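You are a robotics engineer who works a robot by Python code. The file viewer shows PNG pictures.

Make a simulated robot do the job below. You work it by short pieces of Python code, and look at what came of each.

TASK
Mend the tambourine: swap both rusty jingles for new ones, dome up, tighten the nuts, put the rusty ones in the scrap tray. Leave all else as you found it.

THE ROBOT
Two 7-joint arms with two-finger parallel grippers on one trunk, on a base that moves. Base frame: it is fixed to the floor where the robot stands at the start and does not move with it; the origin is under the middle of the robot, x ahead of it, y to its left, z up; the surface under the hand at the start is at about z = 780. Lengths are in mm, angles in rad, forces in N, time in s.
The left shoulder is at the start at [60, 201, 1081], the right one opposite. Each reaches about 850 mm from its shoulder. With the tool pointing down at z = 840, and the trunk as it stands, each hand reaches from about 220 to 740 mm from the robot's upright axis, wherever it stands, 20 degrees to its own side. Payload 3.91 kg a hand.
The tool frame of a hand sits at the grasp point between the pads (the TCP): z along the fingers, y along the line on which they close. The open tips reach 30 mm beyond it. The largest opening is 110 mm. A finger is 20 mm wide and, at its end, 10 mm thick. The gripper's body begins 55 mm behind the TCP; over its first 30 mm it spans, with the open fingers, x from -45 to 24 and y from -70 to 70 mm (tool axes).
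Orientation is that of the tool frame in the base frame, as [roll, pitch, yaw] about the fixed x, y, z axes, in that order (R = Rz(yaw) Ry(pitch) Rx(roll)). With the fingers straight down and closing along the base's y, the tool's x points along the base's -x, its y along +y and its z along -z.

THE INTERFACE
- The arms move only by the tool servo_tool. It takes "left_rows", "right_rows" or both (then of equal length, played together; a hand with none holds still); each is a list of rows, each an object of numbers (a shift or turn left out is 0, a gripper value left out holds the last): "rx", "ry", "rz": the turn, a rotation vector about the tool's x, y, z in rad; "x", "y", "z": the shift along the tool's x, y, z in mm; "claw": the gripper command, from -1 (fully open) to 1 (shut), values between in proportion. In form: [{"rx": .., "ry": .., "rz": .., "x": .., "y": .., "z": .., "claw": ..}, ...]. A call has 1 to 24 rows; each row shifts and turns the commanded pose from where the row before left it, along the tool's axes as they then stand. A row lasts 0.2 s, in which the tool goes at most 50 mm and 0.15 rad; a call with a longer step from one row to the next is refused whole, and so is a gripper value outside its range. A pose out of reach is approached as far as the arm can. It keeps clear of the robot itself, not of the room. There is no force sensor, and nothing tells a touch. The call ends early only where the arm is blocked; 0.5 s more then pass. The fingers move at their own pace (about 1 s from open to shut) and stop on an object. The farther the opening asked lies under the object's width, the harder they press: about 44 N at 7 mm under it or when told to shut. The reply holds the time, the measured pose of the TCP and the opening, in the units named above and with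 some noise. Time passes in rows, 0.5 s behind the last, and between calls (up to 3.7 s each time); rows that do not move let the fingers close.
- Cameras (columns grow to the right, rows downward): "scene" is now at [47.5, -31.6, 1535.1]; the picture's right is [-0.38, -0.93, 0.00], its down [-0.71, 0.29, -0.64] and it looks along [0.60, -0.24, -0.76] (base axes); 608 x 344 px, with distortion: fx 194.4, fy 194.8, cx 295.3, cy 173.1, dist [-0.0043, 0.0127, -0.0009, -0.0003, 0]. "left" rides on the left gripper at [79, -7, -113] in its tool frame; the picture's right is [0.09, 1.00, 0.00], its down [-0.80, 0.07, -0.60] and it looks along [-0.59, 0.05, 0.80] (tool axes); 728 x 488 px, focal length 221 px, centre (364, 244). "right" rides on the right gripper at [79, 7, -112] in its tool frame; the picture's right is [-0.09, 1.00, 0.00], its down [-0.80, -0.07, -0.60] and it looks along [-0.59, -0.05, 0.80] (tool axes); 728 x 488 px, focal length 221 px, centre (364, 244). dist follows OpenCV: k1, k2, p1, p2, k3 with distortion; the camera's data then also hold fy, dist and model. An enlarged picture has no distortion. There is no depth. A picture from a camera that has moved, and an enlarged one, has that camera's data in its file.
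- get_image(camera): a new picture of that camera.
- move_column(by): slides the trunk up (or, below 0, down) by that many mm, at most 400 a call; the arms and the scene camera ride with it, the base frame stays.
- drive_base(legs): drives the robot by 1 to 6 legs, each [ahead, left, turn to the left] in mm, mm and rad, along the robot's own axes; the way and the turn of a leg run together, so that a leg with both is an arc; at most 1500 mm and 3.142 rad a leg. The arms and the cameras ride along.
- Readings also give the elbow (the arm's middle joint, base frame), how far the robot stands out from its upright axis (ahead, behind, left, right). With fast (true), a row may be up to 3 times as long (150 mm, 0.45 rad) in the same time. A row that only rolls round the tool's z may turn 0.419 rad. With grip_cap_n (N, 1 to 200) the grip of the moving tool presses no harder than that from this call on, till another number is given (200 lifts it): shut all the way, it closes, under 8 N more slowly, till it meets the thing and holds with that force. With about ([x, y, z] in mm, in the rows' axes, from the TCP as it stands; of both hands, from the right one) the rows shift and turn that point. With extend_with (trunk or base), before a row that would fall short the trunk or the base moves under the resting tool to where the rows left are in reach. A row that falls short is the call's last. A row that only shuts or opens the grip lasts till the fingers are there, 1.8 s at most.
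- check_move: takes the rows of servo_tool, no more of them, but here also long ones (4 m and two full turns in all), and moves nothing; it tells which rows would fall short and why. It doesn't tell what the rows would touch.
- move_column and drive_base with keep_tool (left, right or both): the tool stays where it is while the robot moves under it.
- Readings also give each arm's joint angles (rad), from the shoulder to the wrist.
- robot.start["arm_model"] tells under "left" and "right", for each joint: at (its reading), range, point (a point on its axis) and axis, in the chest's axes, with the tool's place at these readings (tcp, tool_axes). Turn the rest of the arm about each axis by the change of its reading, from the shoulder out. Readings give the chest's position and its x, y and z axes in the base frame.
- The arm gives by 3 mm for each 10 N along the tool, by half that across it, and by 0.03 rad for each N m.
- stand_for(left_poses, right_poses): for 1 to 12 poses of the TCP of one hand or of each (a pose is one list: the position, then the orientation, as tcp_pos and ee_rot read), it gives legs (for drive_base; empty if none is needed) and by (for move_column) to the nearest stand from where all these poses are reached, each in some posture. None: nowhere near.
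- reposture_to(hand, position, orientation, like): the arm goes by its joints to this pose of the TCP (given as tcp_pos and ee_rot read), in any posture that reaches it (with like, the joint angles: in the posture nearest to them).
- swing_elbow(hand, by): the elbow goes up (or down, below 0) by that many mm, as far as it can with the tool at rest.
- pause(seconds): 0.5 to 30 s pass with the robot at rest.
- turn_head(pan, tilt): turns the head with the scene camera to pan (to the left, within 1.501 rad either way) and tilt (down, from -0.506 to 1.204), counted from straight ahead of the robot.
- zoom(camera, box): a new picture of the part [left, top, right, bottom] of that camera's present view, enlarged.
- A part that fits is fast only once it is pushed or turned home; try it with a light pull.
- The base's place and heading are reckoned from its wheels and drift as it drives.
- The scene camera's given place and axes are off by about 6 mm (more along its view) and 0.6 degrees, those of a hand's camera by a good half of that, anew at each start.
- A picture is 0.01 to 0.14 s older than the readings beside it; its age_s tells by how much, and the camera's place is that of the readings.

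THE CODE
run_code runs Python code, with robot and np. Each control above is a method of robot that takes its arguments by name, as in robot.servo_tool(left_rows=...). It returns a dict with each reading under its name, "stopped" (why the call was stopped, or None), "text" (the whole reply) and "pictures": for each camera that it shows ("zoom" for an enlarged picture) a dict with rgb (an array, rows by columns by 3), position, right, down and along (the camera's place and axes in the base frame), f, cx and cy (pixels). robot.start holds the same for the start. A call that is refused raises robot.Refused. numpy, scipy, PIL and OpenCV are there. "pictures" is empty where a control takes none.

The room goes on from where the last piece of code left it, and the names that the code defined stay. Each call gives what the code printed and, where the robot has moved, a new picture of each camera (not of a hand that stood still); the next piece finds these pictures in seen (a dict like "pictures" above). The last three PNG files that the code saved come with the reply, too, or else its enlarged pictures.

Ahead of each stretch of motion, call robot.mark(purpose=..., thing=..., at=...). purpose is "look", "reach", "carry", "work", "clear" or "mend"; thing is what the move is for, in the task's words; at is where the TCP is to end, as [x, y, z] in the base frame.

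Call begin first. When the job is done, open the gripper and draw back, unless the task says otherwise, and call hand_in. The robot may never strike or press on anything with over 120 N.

Request:
begin()

```text
The code runs in /workdir/runs/start0.
clock: 0.0
left_tcp_pos: [444.0, 44.0, 1032.0]
left_ee_rot: [3.141, -0.002, 3.141]
left_width: 110.1
left_joint angles: [-0.555, 0.576, -0.096, 1.649, -0.291, 1.098, 0.627]
left_elbow: [214.2, 205.9, 1381.5]
right_tcp_pos: [356.6, -313.8, 947.3]
right_ee_rot: [3.141, -0.001, -3.141]
right_width: 110.0
right_joint angles: [0.194, 0.253, -0.08, 2.105, -0.476, 0.745, 0.079]
right_elbow: [142.4, -329.6, 1383.5]
trunk travel left (down, up): [-525.0, 65.0]
robot x, y, heading: [0.3, 4.5, 0.002]
stands out: [497.0, 287.0, 296.0, 396.0]
chest position: [2.8, -0.5, 1081.6]
chest axes: [[1.0, 0.0, -0.0016], [0.0, 1.0, 0.0007], [0.0016, -0.0007, 1.0]]
head pan, tilt: [-0.387, 0.869]
at 0 s; pictures: scene, right, left
```

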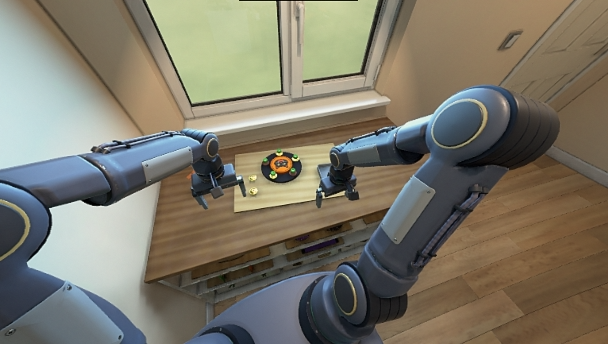

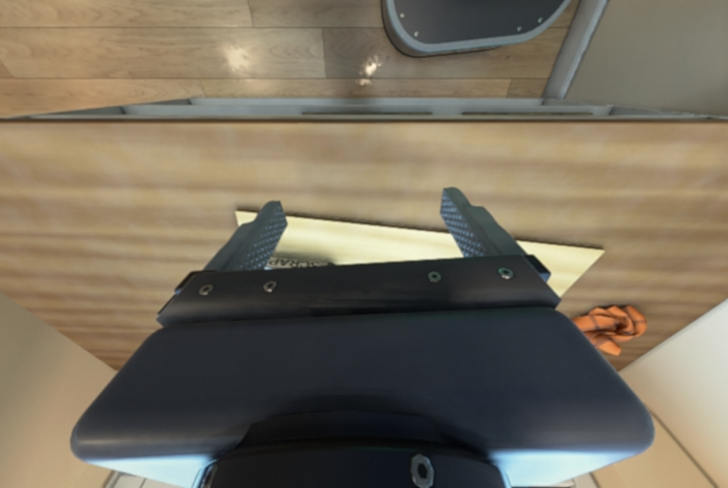

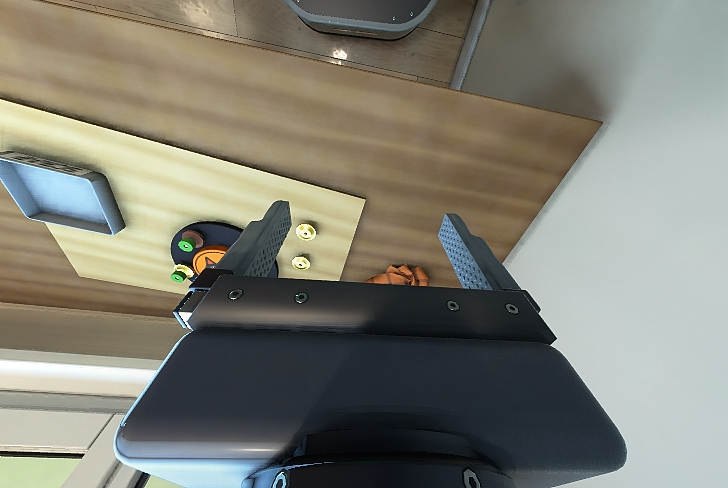

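```python
print(robot.start.keys())
for k,v in robot.start['pictures'].items():
    print(k,{a:b for a,b in v.items() if a!='rgb'})
print(robot.start['arm_model'])
z1=robot.zoom(camera='scene',box=[230,135,340,215])
z2=robot.zoom(camera='scene',box=[255,145,310,190])
z3=robot.zoom(camera='left',box=[150,200,330,310])
print(z1['text'])
```

```text
dict_keys(['stopped', 'text', 'clock', 'left_tcp_pos', 'left_ee_rot', 'left_width', 'left_joint angles', 'left_elbow', 'right_tcp_pos', 'right_ee_rot', 'right_width', 'right_joint angles', 'right_elbow', 'trunk travel left (down, up)', 'robot x, y, heading', 'stands out', 'chest position', 'chest axes', 'head pan, tilt', 'pictures', 'arm_model'])
scene {'position': array([  47.5,  -31.6, 1535.1]), 'right': array([-0.3782, -0.9257,  0.    ]), 'down': array([-0.7081,  0.2893, -0.6441]), 'along': array([ 0.5963, -0.2436, -0.7649]), 'f': 194.4, 'cx': 295.3, 'cy': 173.1, 'fy': 194.8, 'dist': array([-0.0043,  0.0127, -0.0009, -0.0003,  0.    ]), 'model': 'radial', 'age_s': 0.03}
right {'position': array([ 277.2, -305.7, 1060.3]), 'right': array([0.0888, 0.996 , 0.001 ]), 'down': array([ 0.8015, -0.072 ,  0.5938]), 'along': array([ 0.5915, -0.052 , -0.8046]), 'f': 221.3, 'cx': 364.0, 'cy': 244.0, 'age_s': 0.014}
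left {'position': array([ 364.7,   38.1, 1145.9]), 'right': array([-0.0892,  0.996 ,  0.0012]), 'down': array([0.8007, 0.071 , 0.5948]), 'along': array([ 0.5923,  0.054 , -0.8039]), 'f': 221.3, 'cx': 364.0, 'cy': 244.0, 'age_s': 0.04}
{'left': {'at': [-0.55519, 0.57596, -0.09617, 1.64881, -0.2913, 1.09868, 0.62675], 'range': [[-2.25147, 2.25147], [-1.46608, 2.05949], [-2.56563, 2.56563], [0.03491, 2.6529], [-2.86234, 2.86234], [-2.00713, 2.00713], [-3.00197, 3.00197]], 'point': [[58.5, 146.8, -151.0], [58.2, 202.1, 0.2], [105.0, 204.0, 90.1], [214.2, 208.4, 300.0], [286.3, 156.2, 254.8], [439.6, 45.3, 158.7], [439.7, 45.2, 88.7]], 'axis': [[-0.0015, 0.3435, 0.9392], [0.5276, 0.7981, -0.2911], [-0.4614, -0.0185, -0.887], [0.4567, 0.8522, -0.2553], [-0.7224, 0.5227, 0.4527], [0.5866, 0.8099, 0.0008], [-0.0024, 0.0008, 1.0]], 'slides': [False, False, False, False, False, False, False], 'tcp': [440.1, 45.1, -46.3], 'tool_axes': [[-1.0, 0.0, -0.0024], [0.0, 1.0, -0.0008], [0.0024, -0.0008, -1.0]]}, 'right': {'at': [0.19303, 0.25272, -0.07994, 2.10539, -0.477, 0.7456, 0.07767], 'range': [[-2.25147, 2.25147], [-1.46608, 2.05949], [-2.56563, 2.56563], [0.03491, 2.6529], [-2.86234, 2.86234], [-2.00713, 2.00713], [-3.00197, 3.00197]], 'point': [[58.5, -145.6, -150.8], [58.2, -200.7, 0.5], [83.0, -238.9, 91.1], [140.7, -327.9, 302.6], [208.3, -322.7, 229.3], [352.2, -311.7, 73.8], [352.4, -311.7, 3.8]], 'axis': [[0.0015, 0.3423, -0.9396], [0.1913, 0.9221, 0.3362], [0.2439, -0.3765, 0.8938], [0.2667, 0.9121, 0.3114], [0.678, 0.0521, -0.7332], [-0.0776, 0.997, -0.0009], [0.0023, -0.0007, -1.0]], 'slides': [False, False, False, False, False, False, False], 'tcp': [352.7, -311.8, -131.2], 'tool_axes': [[-1.0, 0.0, -0.0023], [0.0, 1.0, -0.0008], [0.0023, -0.0007, -1.0]]}}
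4.33 times; it has an f, cx and cy of its own
at 0 s; pictures: 002_zoom.png, 003_zoom.png, 004_zoom.png
```

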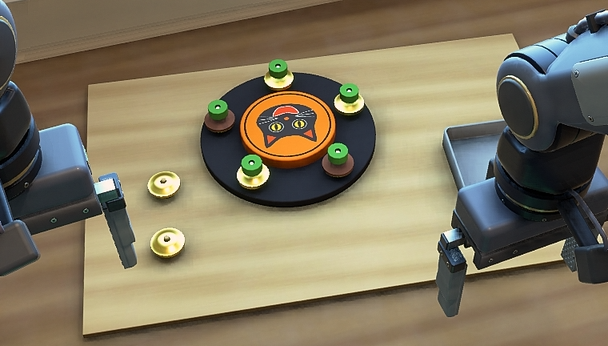

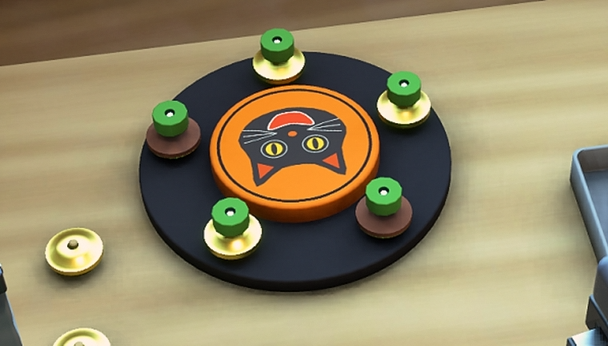

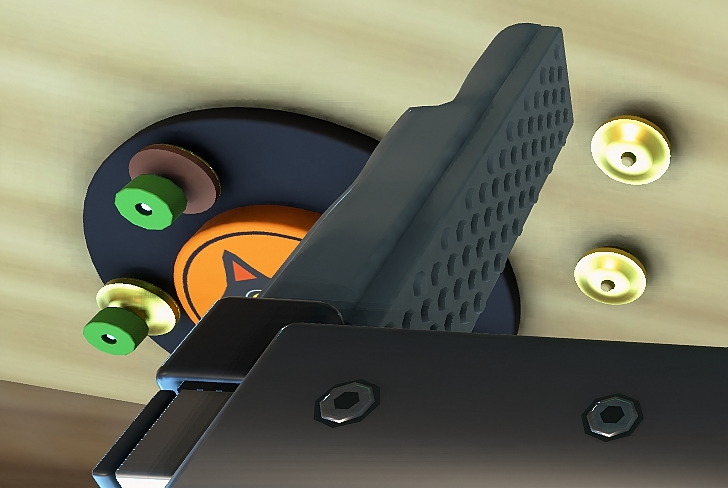

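```python
from PIL import Image
import cv2
Z={}
def zz(name,cam,box,save=True):
    r=robot.zoom(camera=cam,box=box)
    p=r['pictures']['zoom']; Z[name]=p
    if save: Image.fromarray(p['rgb']).save(name+'.png')
    print(name,p['rgb'].shape,{a:b for a,b in p.items() if a!='rgb'})
    return p
zz('a','left',[280,212,340,282])
zz('b','left',[160,222,240,292])
zz('c','scene',[240,165,270,200])
```

```text
a (488, 728, 3) {'position': array([ 364.7,   38.1, 1145.9]), 'right': array([-0.0892,  0.996 ,  0.0012]), 'down': array([0.8007, 0.071 , 0.5948]), 'along': array([ 0.5923,  0.054 , -0.8039]), 'f': 1542.7, 'cx': 740.5, 'cy': 223.1, 'age_s': 0.04}
b (488, 728, 3) {'position': array([ 364.7,   38.1, 1145.9]), 'right': array([-0.0892,  0.996 ,  0.0012]), 'down': array([0.8007, 0.071 , 0.5948]), 'along': array([ 0.5923,  0.054 , -0.8039]), 'f': 1542.7, 'cx': 1507.3, 'cy': 153.4, 'age_s': 0.04}
c (346, 608, 3) {'position': array([  47.5,  -31.6, 1535.1]), 'right': array([-0.3782, -0.9257,  0.    ]), 'down': array([-0.7081,  0.2893, -0.6441]), 'along': array([ 0.5963, -0.2436, -0.7649]), 'f': 1920.6, 'cx': 702.0, 'cy': 79.8, 'age_s': 0.03}
at 0 s; pictures: a.png, b.png, c.png
```

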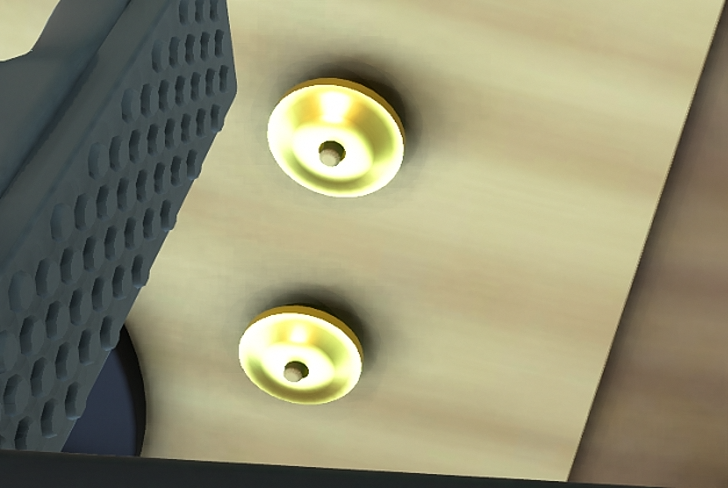

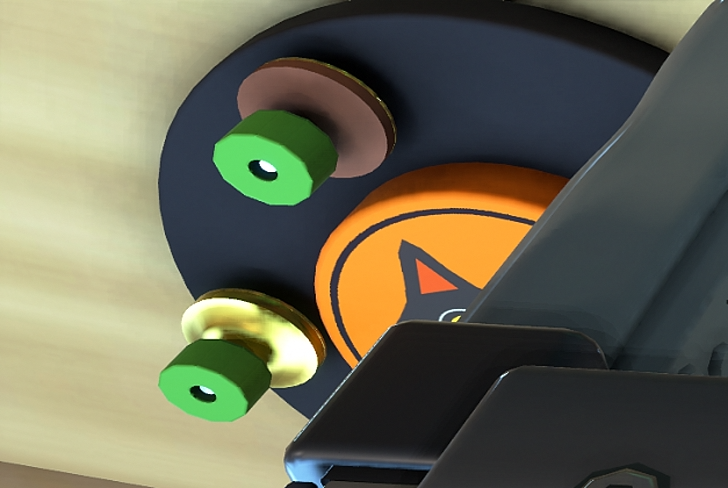

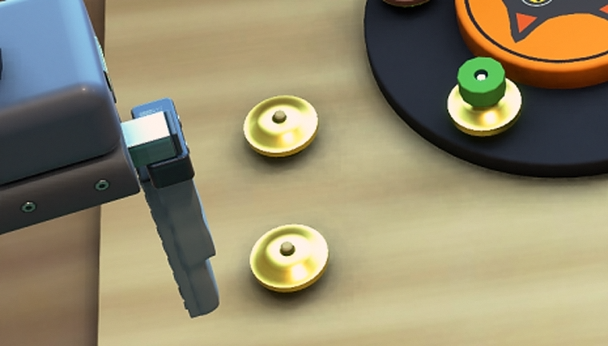

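```python
zz('d','scene',[256,148,286,170])
zz('e','scene',[276,146,306,182])
zz('f','left',[0,130,150,250])
```

```text
d (346, 608, 3) {'position': array([  47.5,  -31.6, 1535.1]), 'right': array([-0.3782, -0.9257,  0.    ]), 'down': array([-0.7081,  0.2893, -0.6441]), 'along': array([ 0.5963, -0.2436, -0.7649]), 'f': 3057.8, 'cx': 685.7, 'cy': 394.1, 'age_s': 0.03}
e (346, 608, 3) {'position': array([  47.5,  -31.6, 1535.1]), 'right': array([-0.3782, -0.9257,  0.    ]), 'down': array([-0.7081,  0.2893, -0.6441]), 'along': array([ 0.5963, -0.2436, -0.7649]), 'f': 1869.8, 'cx': 345.1, 'cy': 260.1, 'age_s': 0.03}
f (488, 728, 3) {'position': array([ 364.7,   38.1, 1145.9]), 'right': array([-0.0892,  0.996 ,  0.0012]), 'down': array([0.8007, 0.071 , 0.5948]), 'along': array([ 0.5923,  0.054 , -0.8039]), 'f': 899.9, 'cx': 1480.3, 'cy': 463.6, 'age_s': 0.04}
at 0 s; pictures: d.png, e.png, f.png
```

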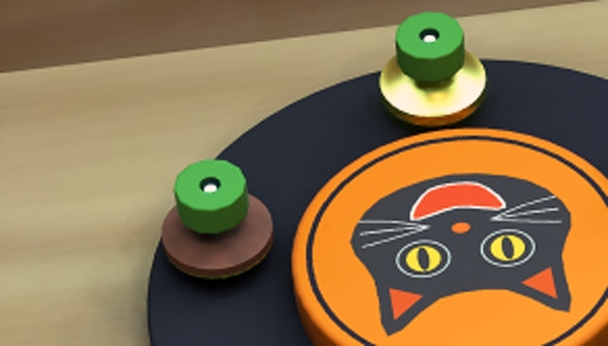

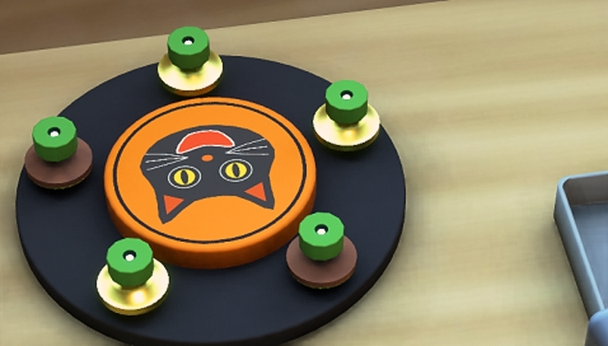

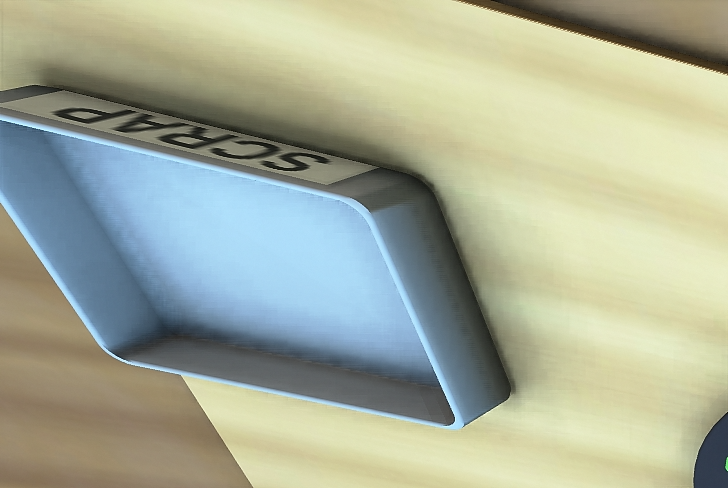

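```python
def ray(p,u,v):
    if 'dist' in p and p.get('dist') is not None:
        K=np.array([[p['f'],0,p['cx']],[0,p.get('fy',p['f']),p['cy']],[0,0,1]])
        x,y=cv2.undistortPoints(np.array([[[u,v]]],float),K,np.array(p['dist']))[0,0]
    else:
        x=(u-p['cx'])/p['f']; y=(v-p['cy'])/p['f']
    d=x*np.array(p['right'])+y*np.array(p['down'])+np.array(p['along'])
    return np.array(p['position'],float),d/np.linalg.norm(d)
def onz(p,u,v,z):
    o,d=ray(p,u,v); return o+d*(z-o[2])/d[2]
def tri(*obs):
    A=np.zeros((3,3));b=np.zeros(3);rs=[]
    for p,u,v in obs:
        o,d=ray(p,u,v);M=np.eye(3)-np.outer(d,d);A+=M;b+=M@o;rs.append((o,M))
    X=np.linalg.solve(A,b)
    return X,[round(float(np.linalg.norm(M@(X-o))),2) for o,M in rs]
def proj(p,X):
    q=np.array(X,float)-p['position']
    z=q@p['along']
    return np.stack([p['cx']+p['f']*(q@p['right'])/z,p['cy']+p['f']*(q@p['down'])/z],-1)
np.set_printoptions(precision=2,suppress=True,linewidth=150)
print('peg near',tri((Z['a'],330,156),(Z['c'],287,246)))
print('peg far',tri((Z['a'],293,373),(Z['c'],279,115)))
print('nut rusty R',tri((Z['b'],264,169),(Z['e'],321,229)))
print('nut far R',tri((Z['b'],204,392),(Z['e'],346,95)))
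print('tray corner',tri((Z['f'],458,427),(Z['e'],560,179)))
S=robot.start['pictures']
for nm,(u,v) in dict(n1=(321,229),n2=(346,95),n3=(188,40),n4=(54,131),n5=(130,255)).items():
    print(nm,onz(Z['e'],u,v,830))
z1p=z1['pictures']['zoom']
print('mat corner near left',tri((S['left'],366,199),(z1p,83,335)))
print('mat corner far right',tri((S['left'],79,276),(z1p,513,34)))
```

```text
peg near (array([599.16, -48.62, 805.94]), [2.97, 2.97])
peg far (array([669.1 , -62.96, 815.24]), [2.92, 2.92])
nut rusty R (array([ 622.46, -252.14,  833.69]), [3.81, 3.81])
nut far R (array([ 703.81, -298.26,  835.28]), [3.96, 3.96])
tray corner (array([ 620.67, -385.63,  818.  ]), [4.2, 4.2])
n1 [ 620.56 -252.69  830.  ]
n2 [ 703.42 -300.08  830.  ]
n3 [ 775.47 -236.12  830.  ]
n4 [ 736.59 -148.52  830.  ]
n5 [ 640.43 -159.01  830.  ]
mat corner near left (array([542.33,  59.71, 761.32]), [1.54, 1.54])
mat corner far right (array([ 763.  , -558.95,  790.31]), [5.71, 5.71])
at 0 s; pictures: none, as the robot has not moved
```

```python
for u,v in [(0,120),(360,121),(727,121)]: print('edge R',onz(S['right'],u,v,780))
for u,v in [(100,10),(602,122),(508,258)]: print('edge L',onz(S['left'],u,v,780))
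for u,v in [(145,283),(390,207),(388,118),(165,170)]: print('edge S',onz(S['scene'],u,v,780))
print('mat',onz(S['left'],366,199,785),onz(S['right'],604,250,785),onz(S['right'],236,210,785),onz(S['left'],79,276,785))
print('tray',[onz(Z['f'],u,v,812) for u,v in [(365,207),(458,427),(115,357)]])
print('base front', onz(S['left'],370,38,100),onz(S['right'],450,52,100),onz(S['left'],370,38,250),onz(S['right'],450,52,250))
print('cloth',onz(S['left'],400,275,790),onz(S['right'],615,325,790))
dn=[np.pi,0,np.pi]
L=[[737,-149,830]+dn,[620,-253,830]+dn,[737,-149,900]+dn]
R=[[737,-149,810]+dn,[620,-253,810]+dn,[600,-50,800]+dn,[665,-60,800]+dn,[560,-430,830]+dn]
r=robot.stand_for(left_poses=L,right_poses=R);print(r['text'])
zz('g','scene',[130,190,400,344])
```

```text
edge R [ 276.3  -711.74  780.  ]
edge R [ 312.88 -313.11  780.  ]
edge R [349.36  95.52 780.  ]
edge L [ 326.96 -270.4   780.  ]
edge L [382.49 389.6  780.  ]
edge L [644.28 375.85 780.  ]
edge S [375.36 390.69 780.  ]
edge S [ 295.72 -586.4   780.  ]
edge S [  845.48 -1024.92   780.  ]
edge S [908.15 340.09 780.  ]
mat [531.98  57.05 785.  ] [525.27  53.09 785.  ] [ 405.27 -495.2   785.  ] [ 777.53 -573.11  785.  ]
tray [array([ 527.21, -373.08,  812.  ]), array([ 630.82, -396.8 ,  812.  ]), array([ 605.84, -520.39,  812.  ])]
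base front [244.93  49.59 100.  ] [226.71 -16.37 100.  ] [262.11  47.94 250.  ] [234.59 -61.56 250.  ]
cloth [705.57 149.74 790.  ] [731.72 179.13 790.  ]
legs: None
by: None
g (346, 608, 3) {'position': array([  47.5,  -31.6, 1535.1]), 'right': array([-0.38, -0.93,  0.  ]), 'down': array([-0.71,  0.29, -0.64]), 'along': array([ 0.6 , -0.24, -0.76]), 'f': 438.4, 'cx': 371.3, 'cy': -38.2, 'age_s': 0.03}
at 0 s; pictures: scene, g.png
```

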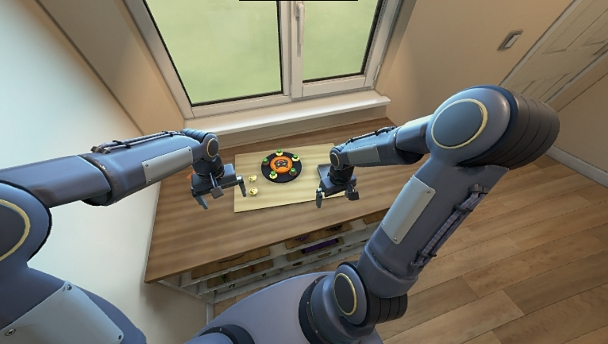

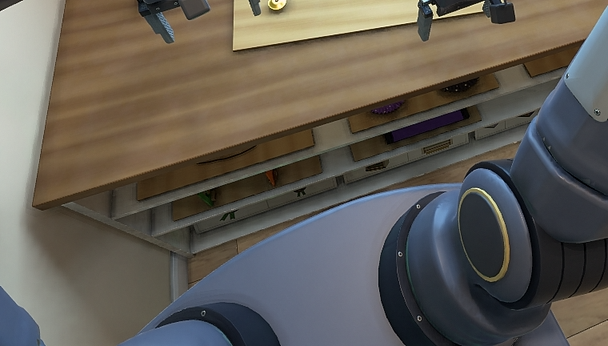

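```python
def q(**k):
    r=robot.stand_for(**k);print(k,'->',r['text'].replace('\n',' '))
q(left_poses=[[737,-149,830]+dn])
q(right_poses=[[737,-149,830]+dn])
q(left_poses=[[620,-253,830]+dn])
q(right_poses=[[600,-50,800]+dn])
q(right_poses=[[665,-60,800]+dn])
q(right_poses=R)
q(left_poses=L)
from scipy.spatial.transform import Rotation as Ro
from scipy.optimize import least_squares
AM=robot.start['arm_model']
def fk(h,qq,full=False):
    m=AM[h];Rr=np.eye(3);t=np.zeros(3);pts=[]
    for i in range(7):
        p=np.array(m['point'][i]);a=np.array(m['axis'][i]);a=a/np.linalg.norm(a)
        pts.append(Rr@p+t)
        Ri=Ro.from_rotvec(a*(qq[i]-m['at'][i])).as_matrix()
        t=Rr@(p-Ri@p)+t;Rr=Rr@Ri
    T=np.array(m['tool_axes']).T
    if full: return Rr@np.array(m['tcp'])+t,Rr@T,np.array(pts)
    return Rr@np.array(m['tcp'])+t,Rr@T
for h in ['left','right']:
    P=np.array(AM[h]['point']);print(h,np.linalg.norm(np.diff(P,axis=0),axis=1))
```

```text
{'left_poses': [[737, -149, 830, 3.141592653589793, 0, 3.141592653589793]]} -> legs: [[0.0, -150.0, 0.0], [0.0, 0.0, -1.047]] by: 0.0
{'right_poses': [[737, -149, 830, 3.141592653589793, 0, 3.141592653589793]]} -> legs: [[0.0, -75.0, 0.0], [0.0, 0.0, 1.047]] by: 0.0
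{'left_poses': [[620, -253, 830, 3.141592653589793, 0, 3.141592653589793]]} -> legs: [[0.0, 0.0, -1.047]] by: 0.0
{'right_poses': [[600, -50, 800, 3.141592653589793, 0, 3.141592653589793]]} -> legs: [[0.0, 0.0, 0.262]] by: 0.0
{'right_poses': [[665, -60, 800, 3.141592653589793, 0, 3.141592653589793]]} -> legs: [[0.0, 0.0, 0.524]] by: 0.0
{'right_poses': [[737, -149, 810, 3.141592653589793, 0, 3.141592653589793], [620, -253, 810, 3.141592653589793, 0, 3.141592653589793], [600, -50, 800, 3.141592653589793, 0, 3.141592653589793], [665, -60, 800, 3.141592653589793, 0, 3.141592653589793], [560, -430, 830, 3.141592653589793, 0, 3.141592653589793]]} -> legs: [[0.0, 0.0, 0.524]] by: 0.0
{'left_poses': [[737, -149, 830, 3.141592653589793, 0, 3.141592653589793], [620, -253, 830, 3.141592653589793, 0, 3.141592653589793], [737, -149, 900, 3.141592653589793, 0, 3.141592653589793]]} -> legs: [[0.0, -150.0, 0.0], [0.0, 0.0, -1.047]] by: 0.0
left [161.   101.37 236.65  99.83 212.21  70.  ]
right [161.02 101.4  236.61  99.85 212.15  70.  ]
at 0 s; pictures: scene
```

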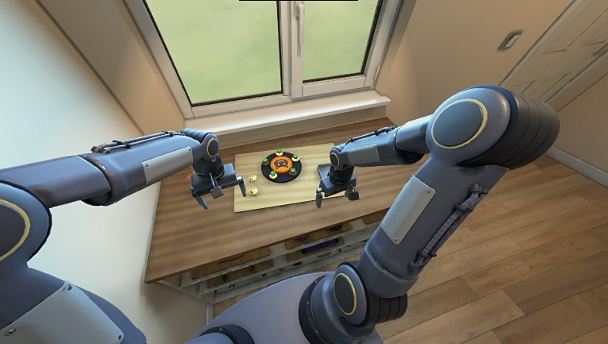

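```python
zz('h','left',[270,0,510,110])
zz('i','right',[360,0,620,130])
```

```text
h (488, 728, 3) {'position': array([ 364.7,   38.1, 1145.9]), 'right': array([-0.09,  1.  ,  0.  ]), 'down': array([0.8 , 0.07, 0.59]), 'along': array([ 0.59,  0.05, -0.8 ]), 'f': 671.2, 'cx': 285.1, 'cy': 740.1, 'age_s': 0.04}
i (488, 728, 3) {'position': array([ 277.2, -305.7, 1060.3]), 'right': array([0.09, 1.  , 0.  ]), 'down': array([ 0.8 , -0.07,  0.59]), 'along': array([ 0.59, -0.05, -0.8 ]), 'f': 619.6, 'cx': 11.2, 'cy': 683.2, 'age_s': 0.014}
at 0 s; pictures: h.png, i.png
```

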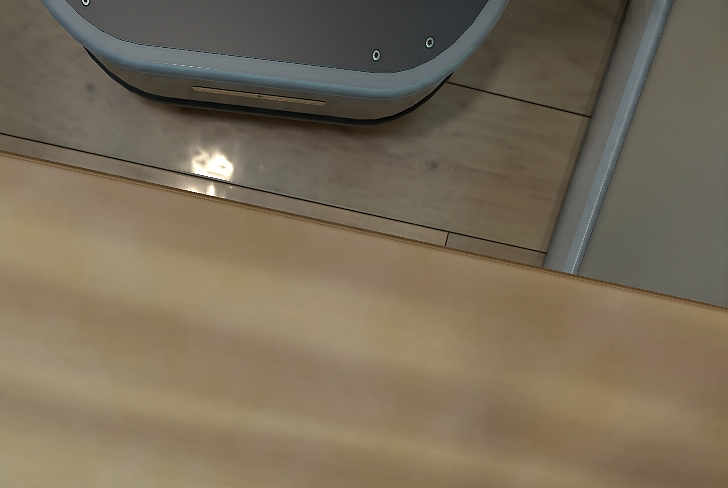

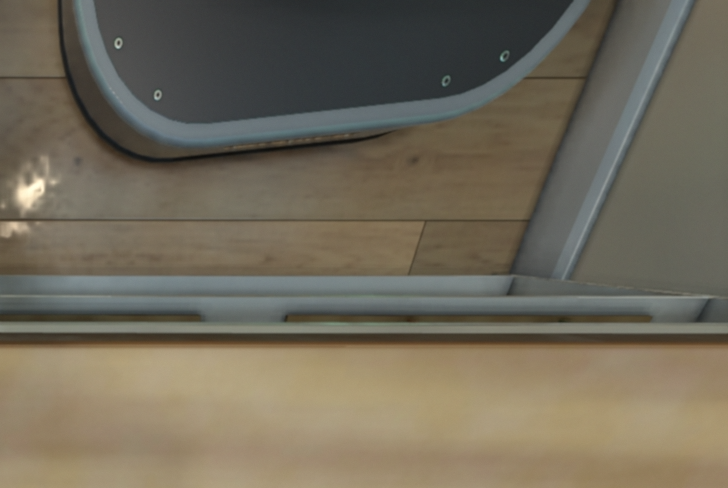

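```python
print(tri((Z['h'],376,55),(Z['i'],446,80)),tri((Z['h'],430,42),(Z['i'],505,56)),tri((Z['h'],85,1),(Z['i'],118,43)))
print('floor joint',tri((Z['h'],448,232),(Z['i'],426,221)))
print('bumper L',[onz(Z['h'],u,v,40)[:2] for u,v in [(85,50),(110,80),(150,99),(260,117),(360,126),(400,118),(440,88)]])
print('bumper R',[onz(Z['i'],u,v,40)[:2] for u,v in [(60,10),(63,70),(85,120),(120,152),(160,161),(350,140)]])
print('top L',[onz(Z['h'],u,v,290)[:2] for u,v in [(45,0),(100,55),(140,73),(370,99),(420,90),(470,55),(508,0)]])
print('cab',onz(Z['i'],0,277,0),onz(Z['i'],510,275,0),onz(Z['i'],0,296,300),onz(Z['i'],0,323,740))
print('skirt',onz(Z['h'],625,0,0),onz(Z['h'],545,265,0), onz(Z['i'],615,0,0),onz(Z['i'],512,272,0))
def Rdown(yaw):  # tool down, yaw = heading of the tool's -x
    return Ro.from_euler('xyz',[np.pi,0,np.pi+yaw]).as_matrix()
def ik(h,pos,Rw,base,q0=None,cz=1081.6):
    Rb=Ro.from_euler('z',base[2]).as_matrix()
    pc=Rb.T@(np.array(pos)-np.array([base[0],base[1],cz]))-np.array([2.8,0,0]);Rc=Rb.T@Rw
    rg=np.array(AM[h]['range']); q0=np.array(AM[h]['at'] if q0 is None else q0)
    def f(x):
        p,Rr=fk(h,x);return np.r_[p-pc,200*Ro.from_matrix(Rr.T@Rc).as_rotvec(),0.5*(x-q0)]
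    s=least_squares(f,np.clip(q0,rg[:,0]+.02,rg[:,1]-.02),bounds=(rg[:,0]+.01,rg[:,1]-.01))
    return s.x,np.linalg.norm(s.fun[:6])
for base in [(0,0,.52),(20,-60,.35),(30,-60,.45),(40,-40,.3)]:
    print(base)
    for nm,P in dict(n4=(737,-149,830),n4u=(737,-149,900),n1=(620,-253,830),ja=(600,-50,800),tray=(565,-450,830)).items():
        x,e=ik('right',P,Rdown(base[2]),base);print('  ',nm,x,round(e,1))
```

```text
(array([208.62, 113.03, 250.42]), [5.62, 5.62]) (array([196.36, 161.79, 251.67]), [5.02, 5.02]) (array([ 158.76, -182.15,  141.61]), [24.72, 24.72])
floor joint (array([327.26, 259.71,   3.37]), [5.22, 5.22])
bumper L [array([ 205.08, -208.68]), array([ 227.86, -181.35]), array([ 240.16, -134.6 ]), array([244.27,  -1.99]), array([241.44, 120.29]), array([229.95, 167.62]), array([199.63, 210.11])]
bumper R [array([  85.52, -232.03]), array([ 134.8 , -230.56]), array([ 181.21, -205.45]), array([ 215.02, -162.29]), array([ 228.19, -111.87]), array([228.97, 122.36])]
top L [array([ 213.07, -184.98]), array([ 243.18, -139.67]), array([ 251.7 , -104.14]), array([250.04, 108.08]), array([239.92, 153.12]), array([213.29, 193.36]), array([176.9 , 217.84])]
cab [ 334.43 -325.95    0.  ] [396.94 401.69   0.  ] [ 334.77 -321.87  300.  ] [ 311.73 -313.54  740.  ]
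skirt [101.02 415.13   0.  ] [356.27 402.53   0.  ] [127.62 419.88   0.  ] [393.47 403.14   0.  ]
(0, 0, 0.52)
   n4 [ 0.54  1.05  0.02  0.89 -0.37  1.05 -0.37] 0.0
   n4u [ 0.5   0.93  0.02  0.9  -0.35  1.16 -0.37] 0.0
   n1 [ 0.75  0.73  0.    1.47 -0.39  0.74 -0.48] 0.0
   ja [ 0.31  0.89 -0.07  1.56 -0.48  0.64  0.03] 0.0
   tray [ 1.2   0.72  0.08  1.31 -0.28  0.81 -0.98] 0.0
(20, -60, 0.35)
   n4 [ 0.23  1.19  0.    0.81 -0.39  1.1  -0.06] 0.0
   n4u [ 0.19  1.07  0.01  0.82 -0.37  1.21 -0.07] 0.0
   n1 [ 0.39  0.82 -0.04  1.5  -0.44  0.73 -0.09] 0.0
   ja [-0.01  1.05 -0.07  1.42 -0.45  0.71  0.32] 0.0
   tray [ 0.84  0.7   0.01  1.5  -0.38  0.72 -0.57] 0.0
(30, -60, 0.45)
   n4 [ 0.34  1.06 -0.    1.   -0.39  1.   -0.14] 0.0
   n4u [ 0.3   0.94  0.    1.01 -0.37  1.12 -0.15] 0.0
   n1 [ 0.51  0.73 -0.04  1.61 -0.45  0.67 -0.2 ] 0.0
   ja [ 0.08  0.97 -0.09  1.55 -0.47  0.64  0.26] 0.0
   tray [ 1.01  0.64  0.03  1.57 -0.35  0.67 -0.74] 0.0
(40, -40, 0.3)
   n4 [ 0.2   1.15 -0.    0.9  -0.39  1.05 -0.01] 0.0
   n4u [ 0.17  1.03  0.    0.91 -0.38  1.16 -0.02] 0.0
   n1 [ 0.36  0.81 -0.05  1.54 -0.45  0.71 -0.06] 0.0
   ja [-0.05  1.04 -0.09  1.49 -0.45  0.67  0.37] 0.0
   tray [ 0.83  0.7   0.01  1.51 -0.38  0.71 -0.56] 0.0
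at 0 s; pictures: none, as the robot has not moved
```

```python
robot.mark(purpose='reach',thing='tambourine',at=[468,-172,947])
r=robot.drive_base(legs=[[0,-46,0.45]])
print(r['text'])
```

```text
clock: 1.7
left_tcp_pos: [389.3, 187.3, 1033.1]
left_ee_rot: [-3.141, -0.002, -2.692]
left_width: 110.1
left_joint angles: [-0.555, 0.576, -0.096, 1.648, -0.29, 1.101, 0.627]
left_elbow: [113.5, 237.6, 1381.0]
right_tcp_pos: [466.2, -170.6, 948.0]
right_ee_rot: [3.14, -0.002, -2.693]
right_width: 110.0
right_joint angles: [0.194, 0.253, -0.08, 2.103, -0.476, 0.749, 0.075]
right_elbow: [279.8, -278.8, 1382.0]
trunk travel left (down, up): [-525.0, 65.0]
robot x, y, heading: [6.3, -45.7, 0.452]
stands out: [497.0, 287.0, 296.0, 396.0]
chest position: [11.7, -43.8, 1080.5]
chest axes: [[0.9003, 0.4353, -0.0016], [-0.4353, 0.9003, 0.0008], [0.0018, 0.0, 1.0]]
head pan, tilt: [-0.387, 0.869]
at 2 s; pictures: scene, right, left
```

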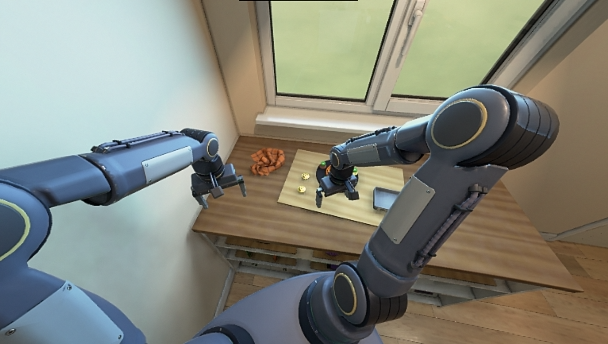

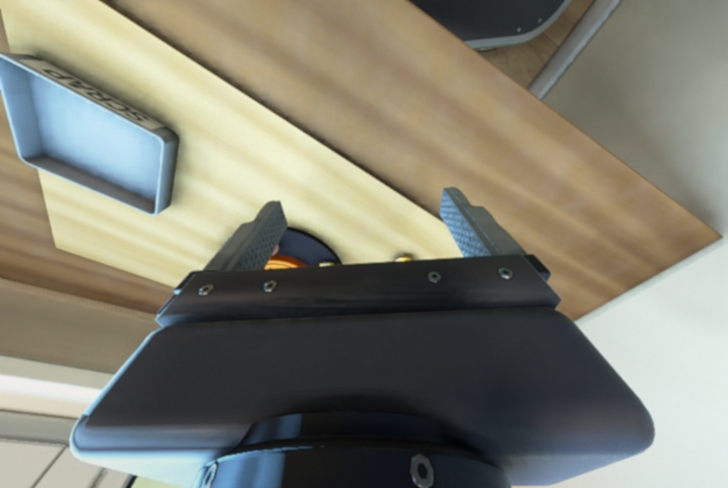

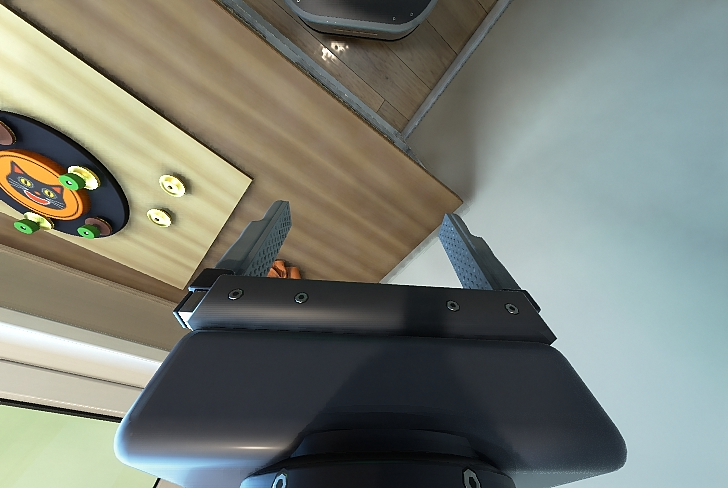

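```python
S1=dict(seen); r1=r
zz('j','left',[0,140,140,250])
zz('k','left',[120,160,220,240])
zz('l','right',[240,170,490,300])
```

```text
j (488, 728, 3) {'position': array([ 322.5,  148.5, 1146.8]), 'right': array([-0.51,  0.86, -0.  ]), 'down': array([0.69, 0.41, 0.59]), 'along': array([ 0.51,  0.3 , -0.8 ]), 'f': 981.7, 'cx': 1614.8, 'cy': 461.4, 'age_s': 0.017}
k (488, 728, 3) {'position': array([ 322.5,  148.5, 1146.8]), 'right': array([-0.51,  0.86, -0.  ]), 'down': array([0.69, 0.41, 0.59]), 'along': array([ 0.51,  0.3 , -0.8 ]), 'f': 1349.9, 'cx': 1547.4, 'cy': 512.4, 'age_s': 0.017}
l (488, 728, 3) {'position': array([ 392.9, -199.2, 1060.5]), 'right': array([-0.35,  0.94,  0.  ]), 'down': array([0.75, 0.29, 0.59]), 'along': array([ 0.55,  0.21, -0.81]), 'f': 644.4, 'cx': 361.1, 'cy': 270.2, 'age_s': 0.023}
at 2 s; pictures: j.png, k.png, l.png
```

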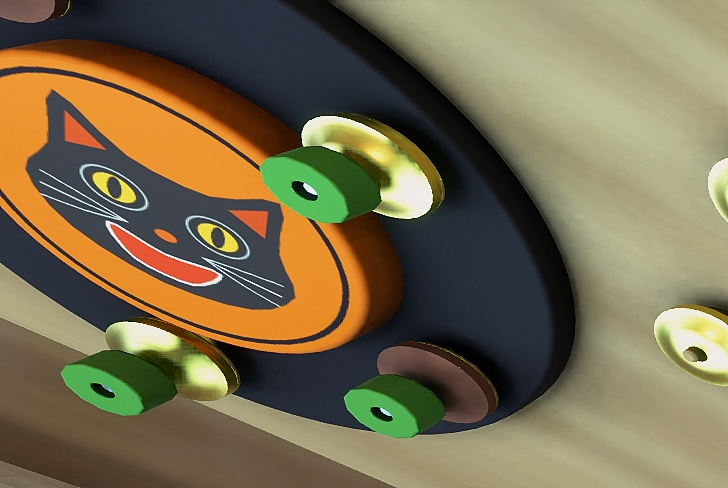

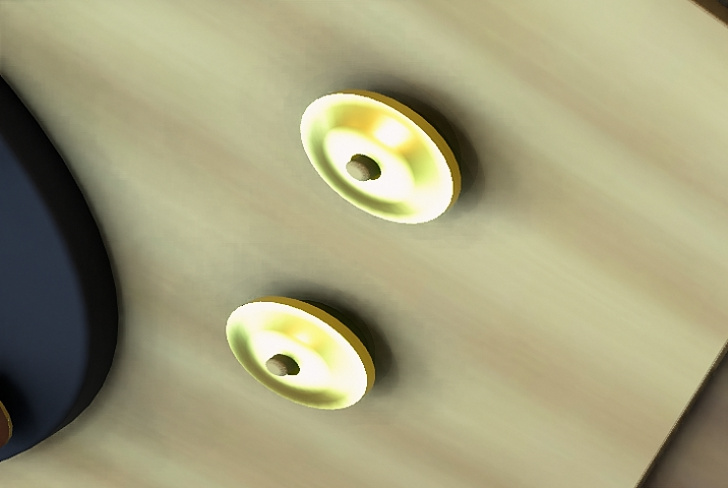

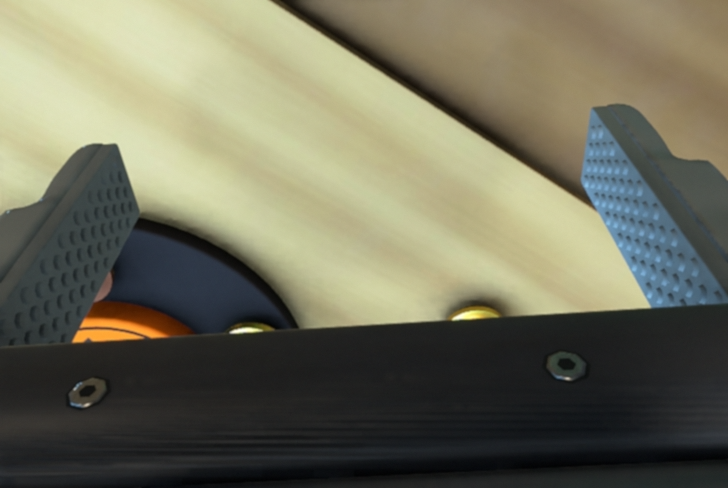

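```python
def pose(r,h='right'):
    return np.array(r[h+'_tcp_pos'],float),Ro.from_euler('xyz',r[h+'_ee_rot']).as_matrix()
ST={}
ST['p'],ST['R']=pose(r1); ST['yaw']=0.45; ST['claw']=-1.0
LOG=[]
def claw(w): return float(np.clip(1-2*w/110.,-1,1))
def mkrows(wps,step=40,turn=0.145):
    # wps: list of (pos,yaw,claw or None,nmin)
    p,Rr,yaw,c=ST['p'].copy(),ST['R'].copy(),ST['yaw'],ST['claw'];rows=[]
    for w in wps:
        P,Y,C=np.array(w[0],float),w[1],w[2]; nmin=w[3] if len(w)>3 else 1
        if C is None: C=c
        n=int(max(nmin,np.ceil(np.linalg.norm(P-p)/step),np.ceil(abs(Y-yaw)/turn)))
        p0,y0=p.copy(),yaw
        for i in range(1,n+1):
            pn=p0+(P-p0)*i/n;Rn=Rdown(y0+(Y-y0)*i/n)
            d=Rr.T@(pn-p);rv=Ro.from_matrix(Rr.T@Rn).as_rotvec()
            d[np.abs(d)<1e-6]=0;rv[np.abs(rv)<1e-7]=0
            rows.append(dict(x=float(d[0]),y=float(d[1]),z=float(d[2]),rx=float(rv[0]),ry=float(rv[1]),rz=float(rv[2]),claw=float(C)))
            p,Rr=pn,Rn
        yaw,c=Y,C
    return rows,(p,Rr,yaw,c)
def rep(r):
    p,Rr=pose(r)
    e=Ro.from_matrix(Rr@ST['R'].T).as_rotvec()
    print('t',r['clock'],'tcp',p,'err',p-ST['p'],'rot err mrad',(e*1000).round(0),'yaw %.3f'%ST['yaw'],'w',r['right_width'],'q',np.array(r['right_joint angles']),'stop',r['stopped'])
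def go(wps,step=40,turn=0.145,**k):
    rows,end=mkrows(wps,step,turn)
    for i in range(0,len(rows),24):
        r=robot.servo_tool(right_rows=rows[i:i+24],**k)
        if r['stopped']: 
            print('STOPPED',r['text']);ST['r']=r;raise RuntimeError('stopped')
    ST['p'],ST['R'],ST['yaw'],ST['claw']=end
    ST['r']=r;LOG.append((ST['p'].copy(),ST['yaw'],r));rep(r);return r
def chk(wps,step=40,turn=0.145):
    rows,end=mkrows(wps,1000,1.0)
    print(robot.check_move(right_rows=rows)['text'])
chk([((600,-240,905),-0.3,None),((620,-253,880),-1.5,None),((620,-253,850),-2.6,None),((620,-253,850),3.0,None)])
robot.mark(purpose='reach',thing='nut of the near rusty jingle',at=[620,-253,850])
r=go([((612,-240,905),-0.4,claw(70))])
print(r['text'])
zz('m','right',[240,150,490,300])
```

```text
every row is in reach
t 3.5 tcp [ 611.3 -242.6  905. ] err [-0.7 -2.6  0. ] rot err mrad [ 1. -2.  3.] yaw -0.400 w 69.8 q [ 0.33  0.6  -0.24  1.56 -0.23  0.83  0.47] stop None
clock: 3.5
left_tcp_pos: [389.3, 187.0, 1033.2]
left_ee_rot: [3.14, -0.002, -2.692]
left_width: 110.1
left_joint angles: [-0.557, 0.576, -0.096, 1.648, -0.291, 1.101, 0.628]
left_elbow: [113.5, 237.6, 1381.0]
right_tcp_pos: [611.3, -242.6, 905.0]
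right_ee_rot: [3.14, 0.002, 2.745]
right_width: 69.8
right_joint angles: [0.332, 0.599, -0.237, 1.564, -0.23, 0.826, 0.473]
right_elbow: [380.5, -259.7, 1321.7]
right joints allow a turn about the tool's z of: [3.316, -4.014]
trunk travel left (down, up): [-525.0, 65.0]
robot x, y, heading: [6.2, -45.7, 0.452]
stands out: [515.0, 287.0, 296.0, 495.0]
chest position: [11.9, -43.7, 1080.5]
chest axes: [[0.9007, 0.4344, -0.0019], [-0.4344, 0.9007, 0.0009], [0.0021, 0.0, 1.0]]
head pan, tilt: [-0.387, 0.869]
m (488, 728, 3) {'position': array([ 541.6, -205. , 1018.3]), 'right': array([0.47, 0.88, 0.  ]), 'down': array([ 0.71, -0.38,  0.59]), 'along': array([ 0.53, -0.28, -0.8 ]), 'f': 644.4, 'cx': 361.1, 'cy': 299.3, 'age_s': 0.023}
at 4 s; pictures: scene, right, m.png
```

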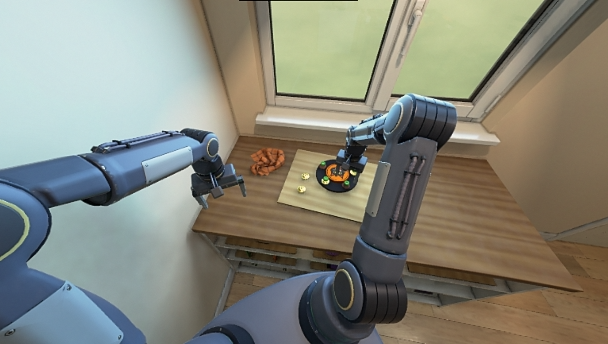

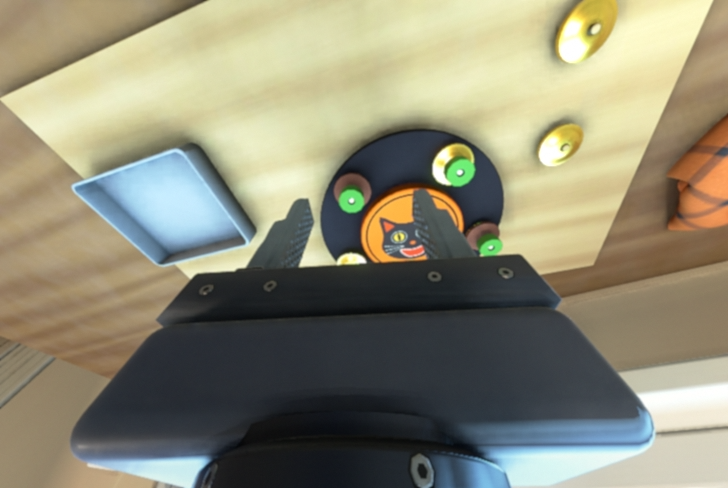

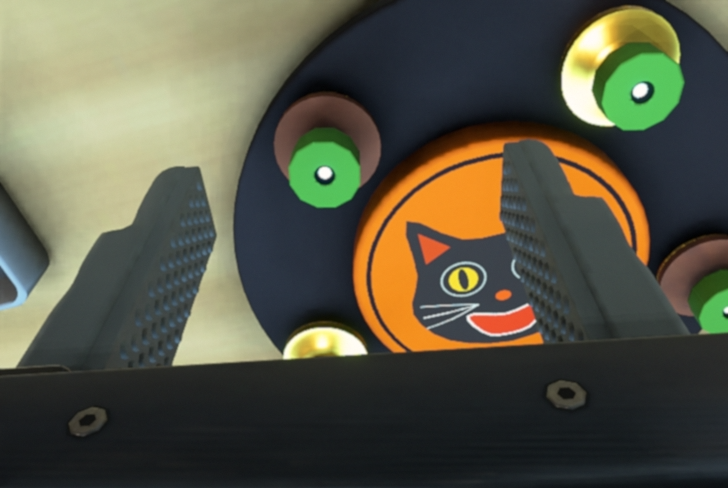

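```python
V={}
def view(name,center,half=60,cam='right',save=True):
    # 6x zoom round a pixel
    u,v=center; W,H=(728,488) if cam!='scene' else (608,344)
    hw=half;hh=half*H/W
    u=min(max(u,hw),W-hw);v=min(max(v,hh),H-hh)
    r=robot.zoom(camera=cam,box=[u-hw,v-hh,u+hw,v+hh])
    p=r['pictures']['zoom'];Z[name]=p
    p['tcp']=pose(r) if 'right_tcp_pos' in r else pose(ST['r'])
    if save: Image.fromarray(p['rgb']).save(name+'.png')
    return p
P1=dict(seen['right']);P1['tcp']=pose(ST['r'])
view('m1',(352,195));view('m2',(470,205),75);view('m3',(575,90),135)
print(robot.zoom(camera='right',box=[0,0,728,488]).keys())
```

```text
dict_keys(['stopped', 'text', '1.00 times; it has an f, cx and cy of its own', 'pictures'])
at 4 s; pictures: m1.png, m2.png, m3.png
```

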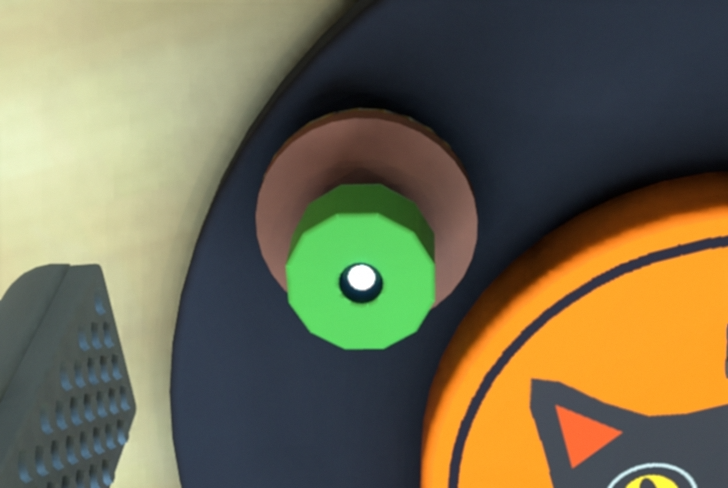

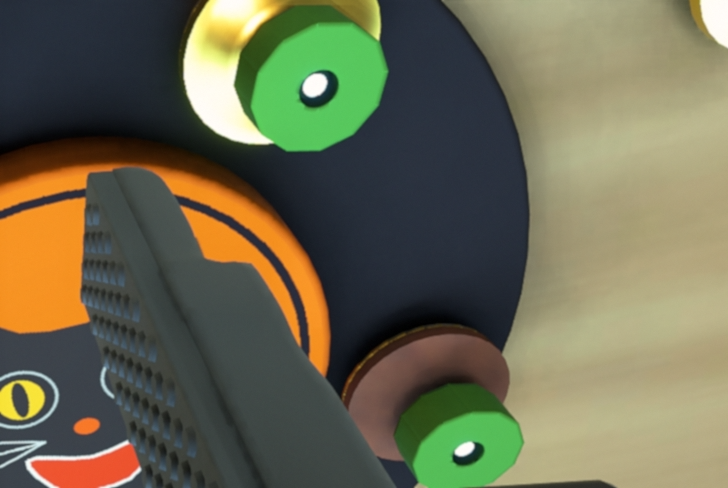

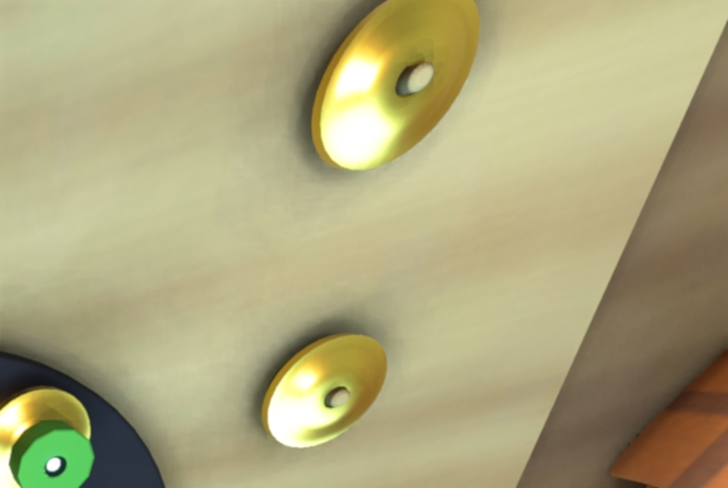

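```python
print(onz(Z['m1'],361,277,830))
ST['p'],ST['R']=pose(ST['r'])
r=go([((620,-253,888),-1.6,claw(55))])
P2=dict(seen['right']);P2['tcp']=pose(r)
P2=robot.get_image(camera='right')['pictures']['right'];P2['tcp']=pose(r)
```

```text
[ 615.07 -256.76  830.  ]
t 6.5 tcp [ 619.3 -249.9  888.8] err [-0.7  3.1  0.8] rot err mrad [2. 7. 1.] yaw -1.600 w 55.1 q [ 0.18  0.69 -0.52  1.53  0.04  0.81  1.46] stop None
at 6 s; pictures: scene, right
```

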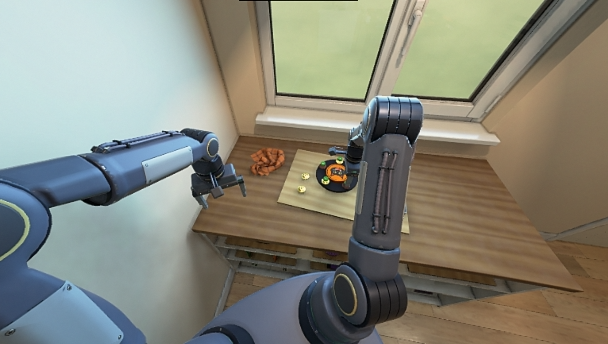

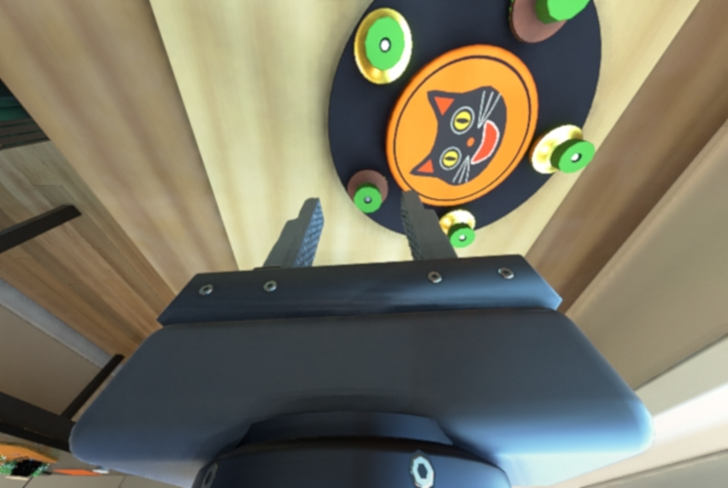

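```python
for i in range(4):
    g=robot.get_image(camera='right');p=g['pictures']['right']
    print(g['text'].replace('\n',' | ')[:200],p['position'],p['along']*1000,p['right']*1000)
print(seen['right']['position'],seen['right']['along']*1000)
view('n1',(368,195));view('n5',(385,45));view('n3',(565,152));view('n2',(458,230),save=False)
```

```text
taken [ 628.6 -171.7 1001.8] [ -75.6 -588.4 -805. ] [ 993.  -117.9   -7.2]
taken [ 628.6 -171.7 1001.8] [ -75.6 -588.4 -805. ] [ 993.  -117.9   -7.2]
taken [ 628.6 -171.7 1001.8] [ -75.6 -588.4 -805. ] [ 993.  -117.9   -7.2]
taken [ 628.6 -171.7 1001.8] [ -75.6 -588.4 -805. ] [ 993.  -117.9   -7.2]
[ 628.6 -171.7 1001.8] [ -75.6 -588.4 -805. ]
at 6 s; pictures: n1.png, n5.png, n3.png
```

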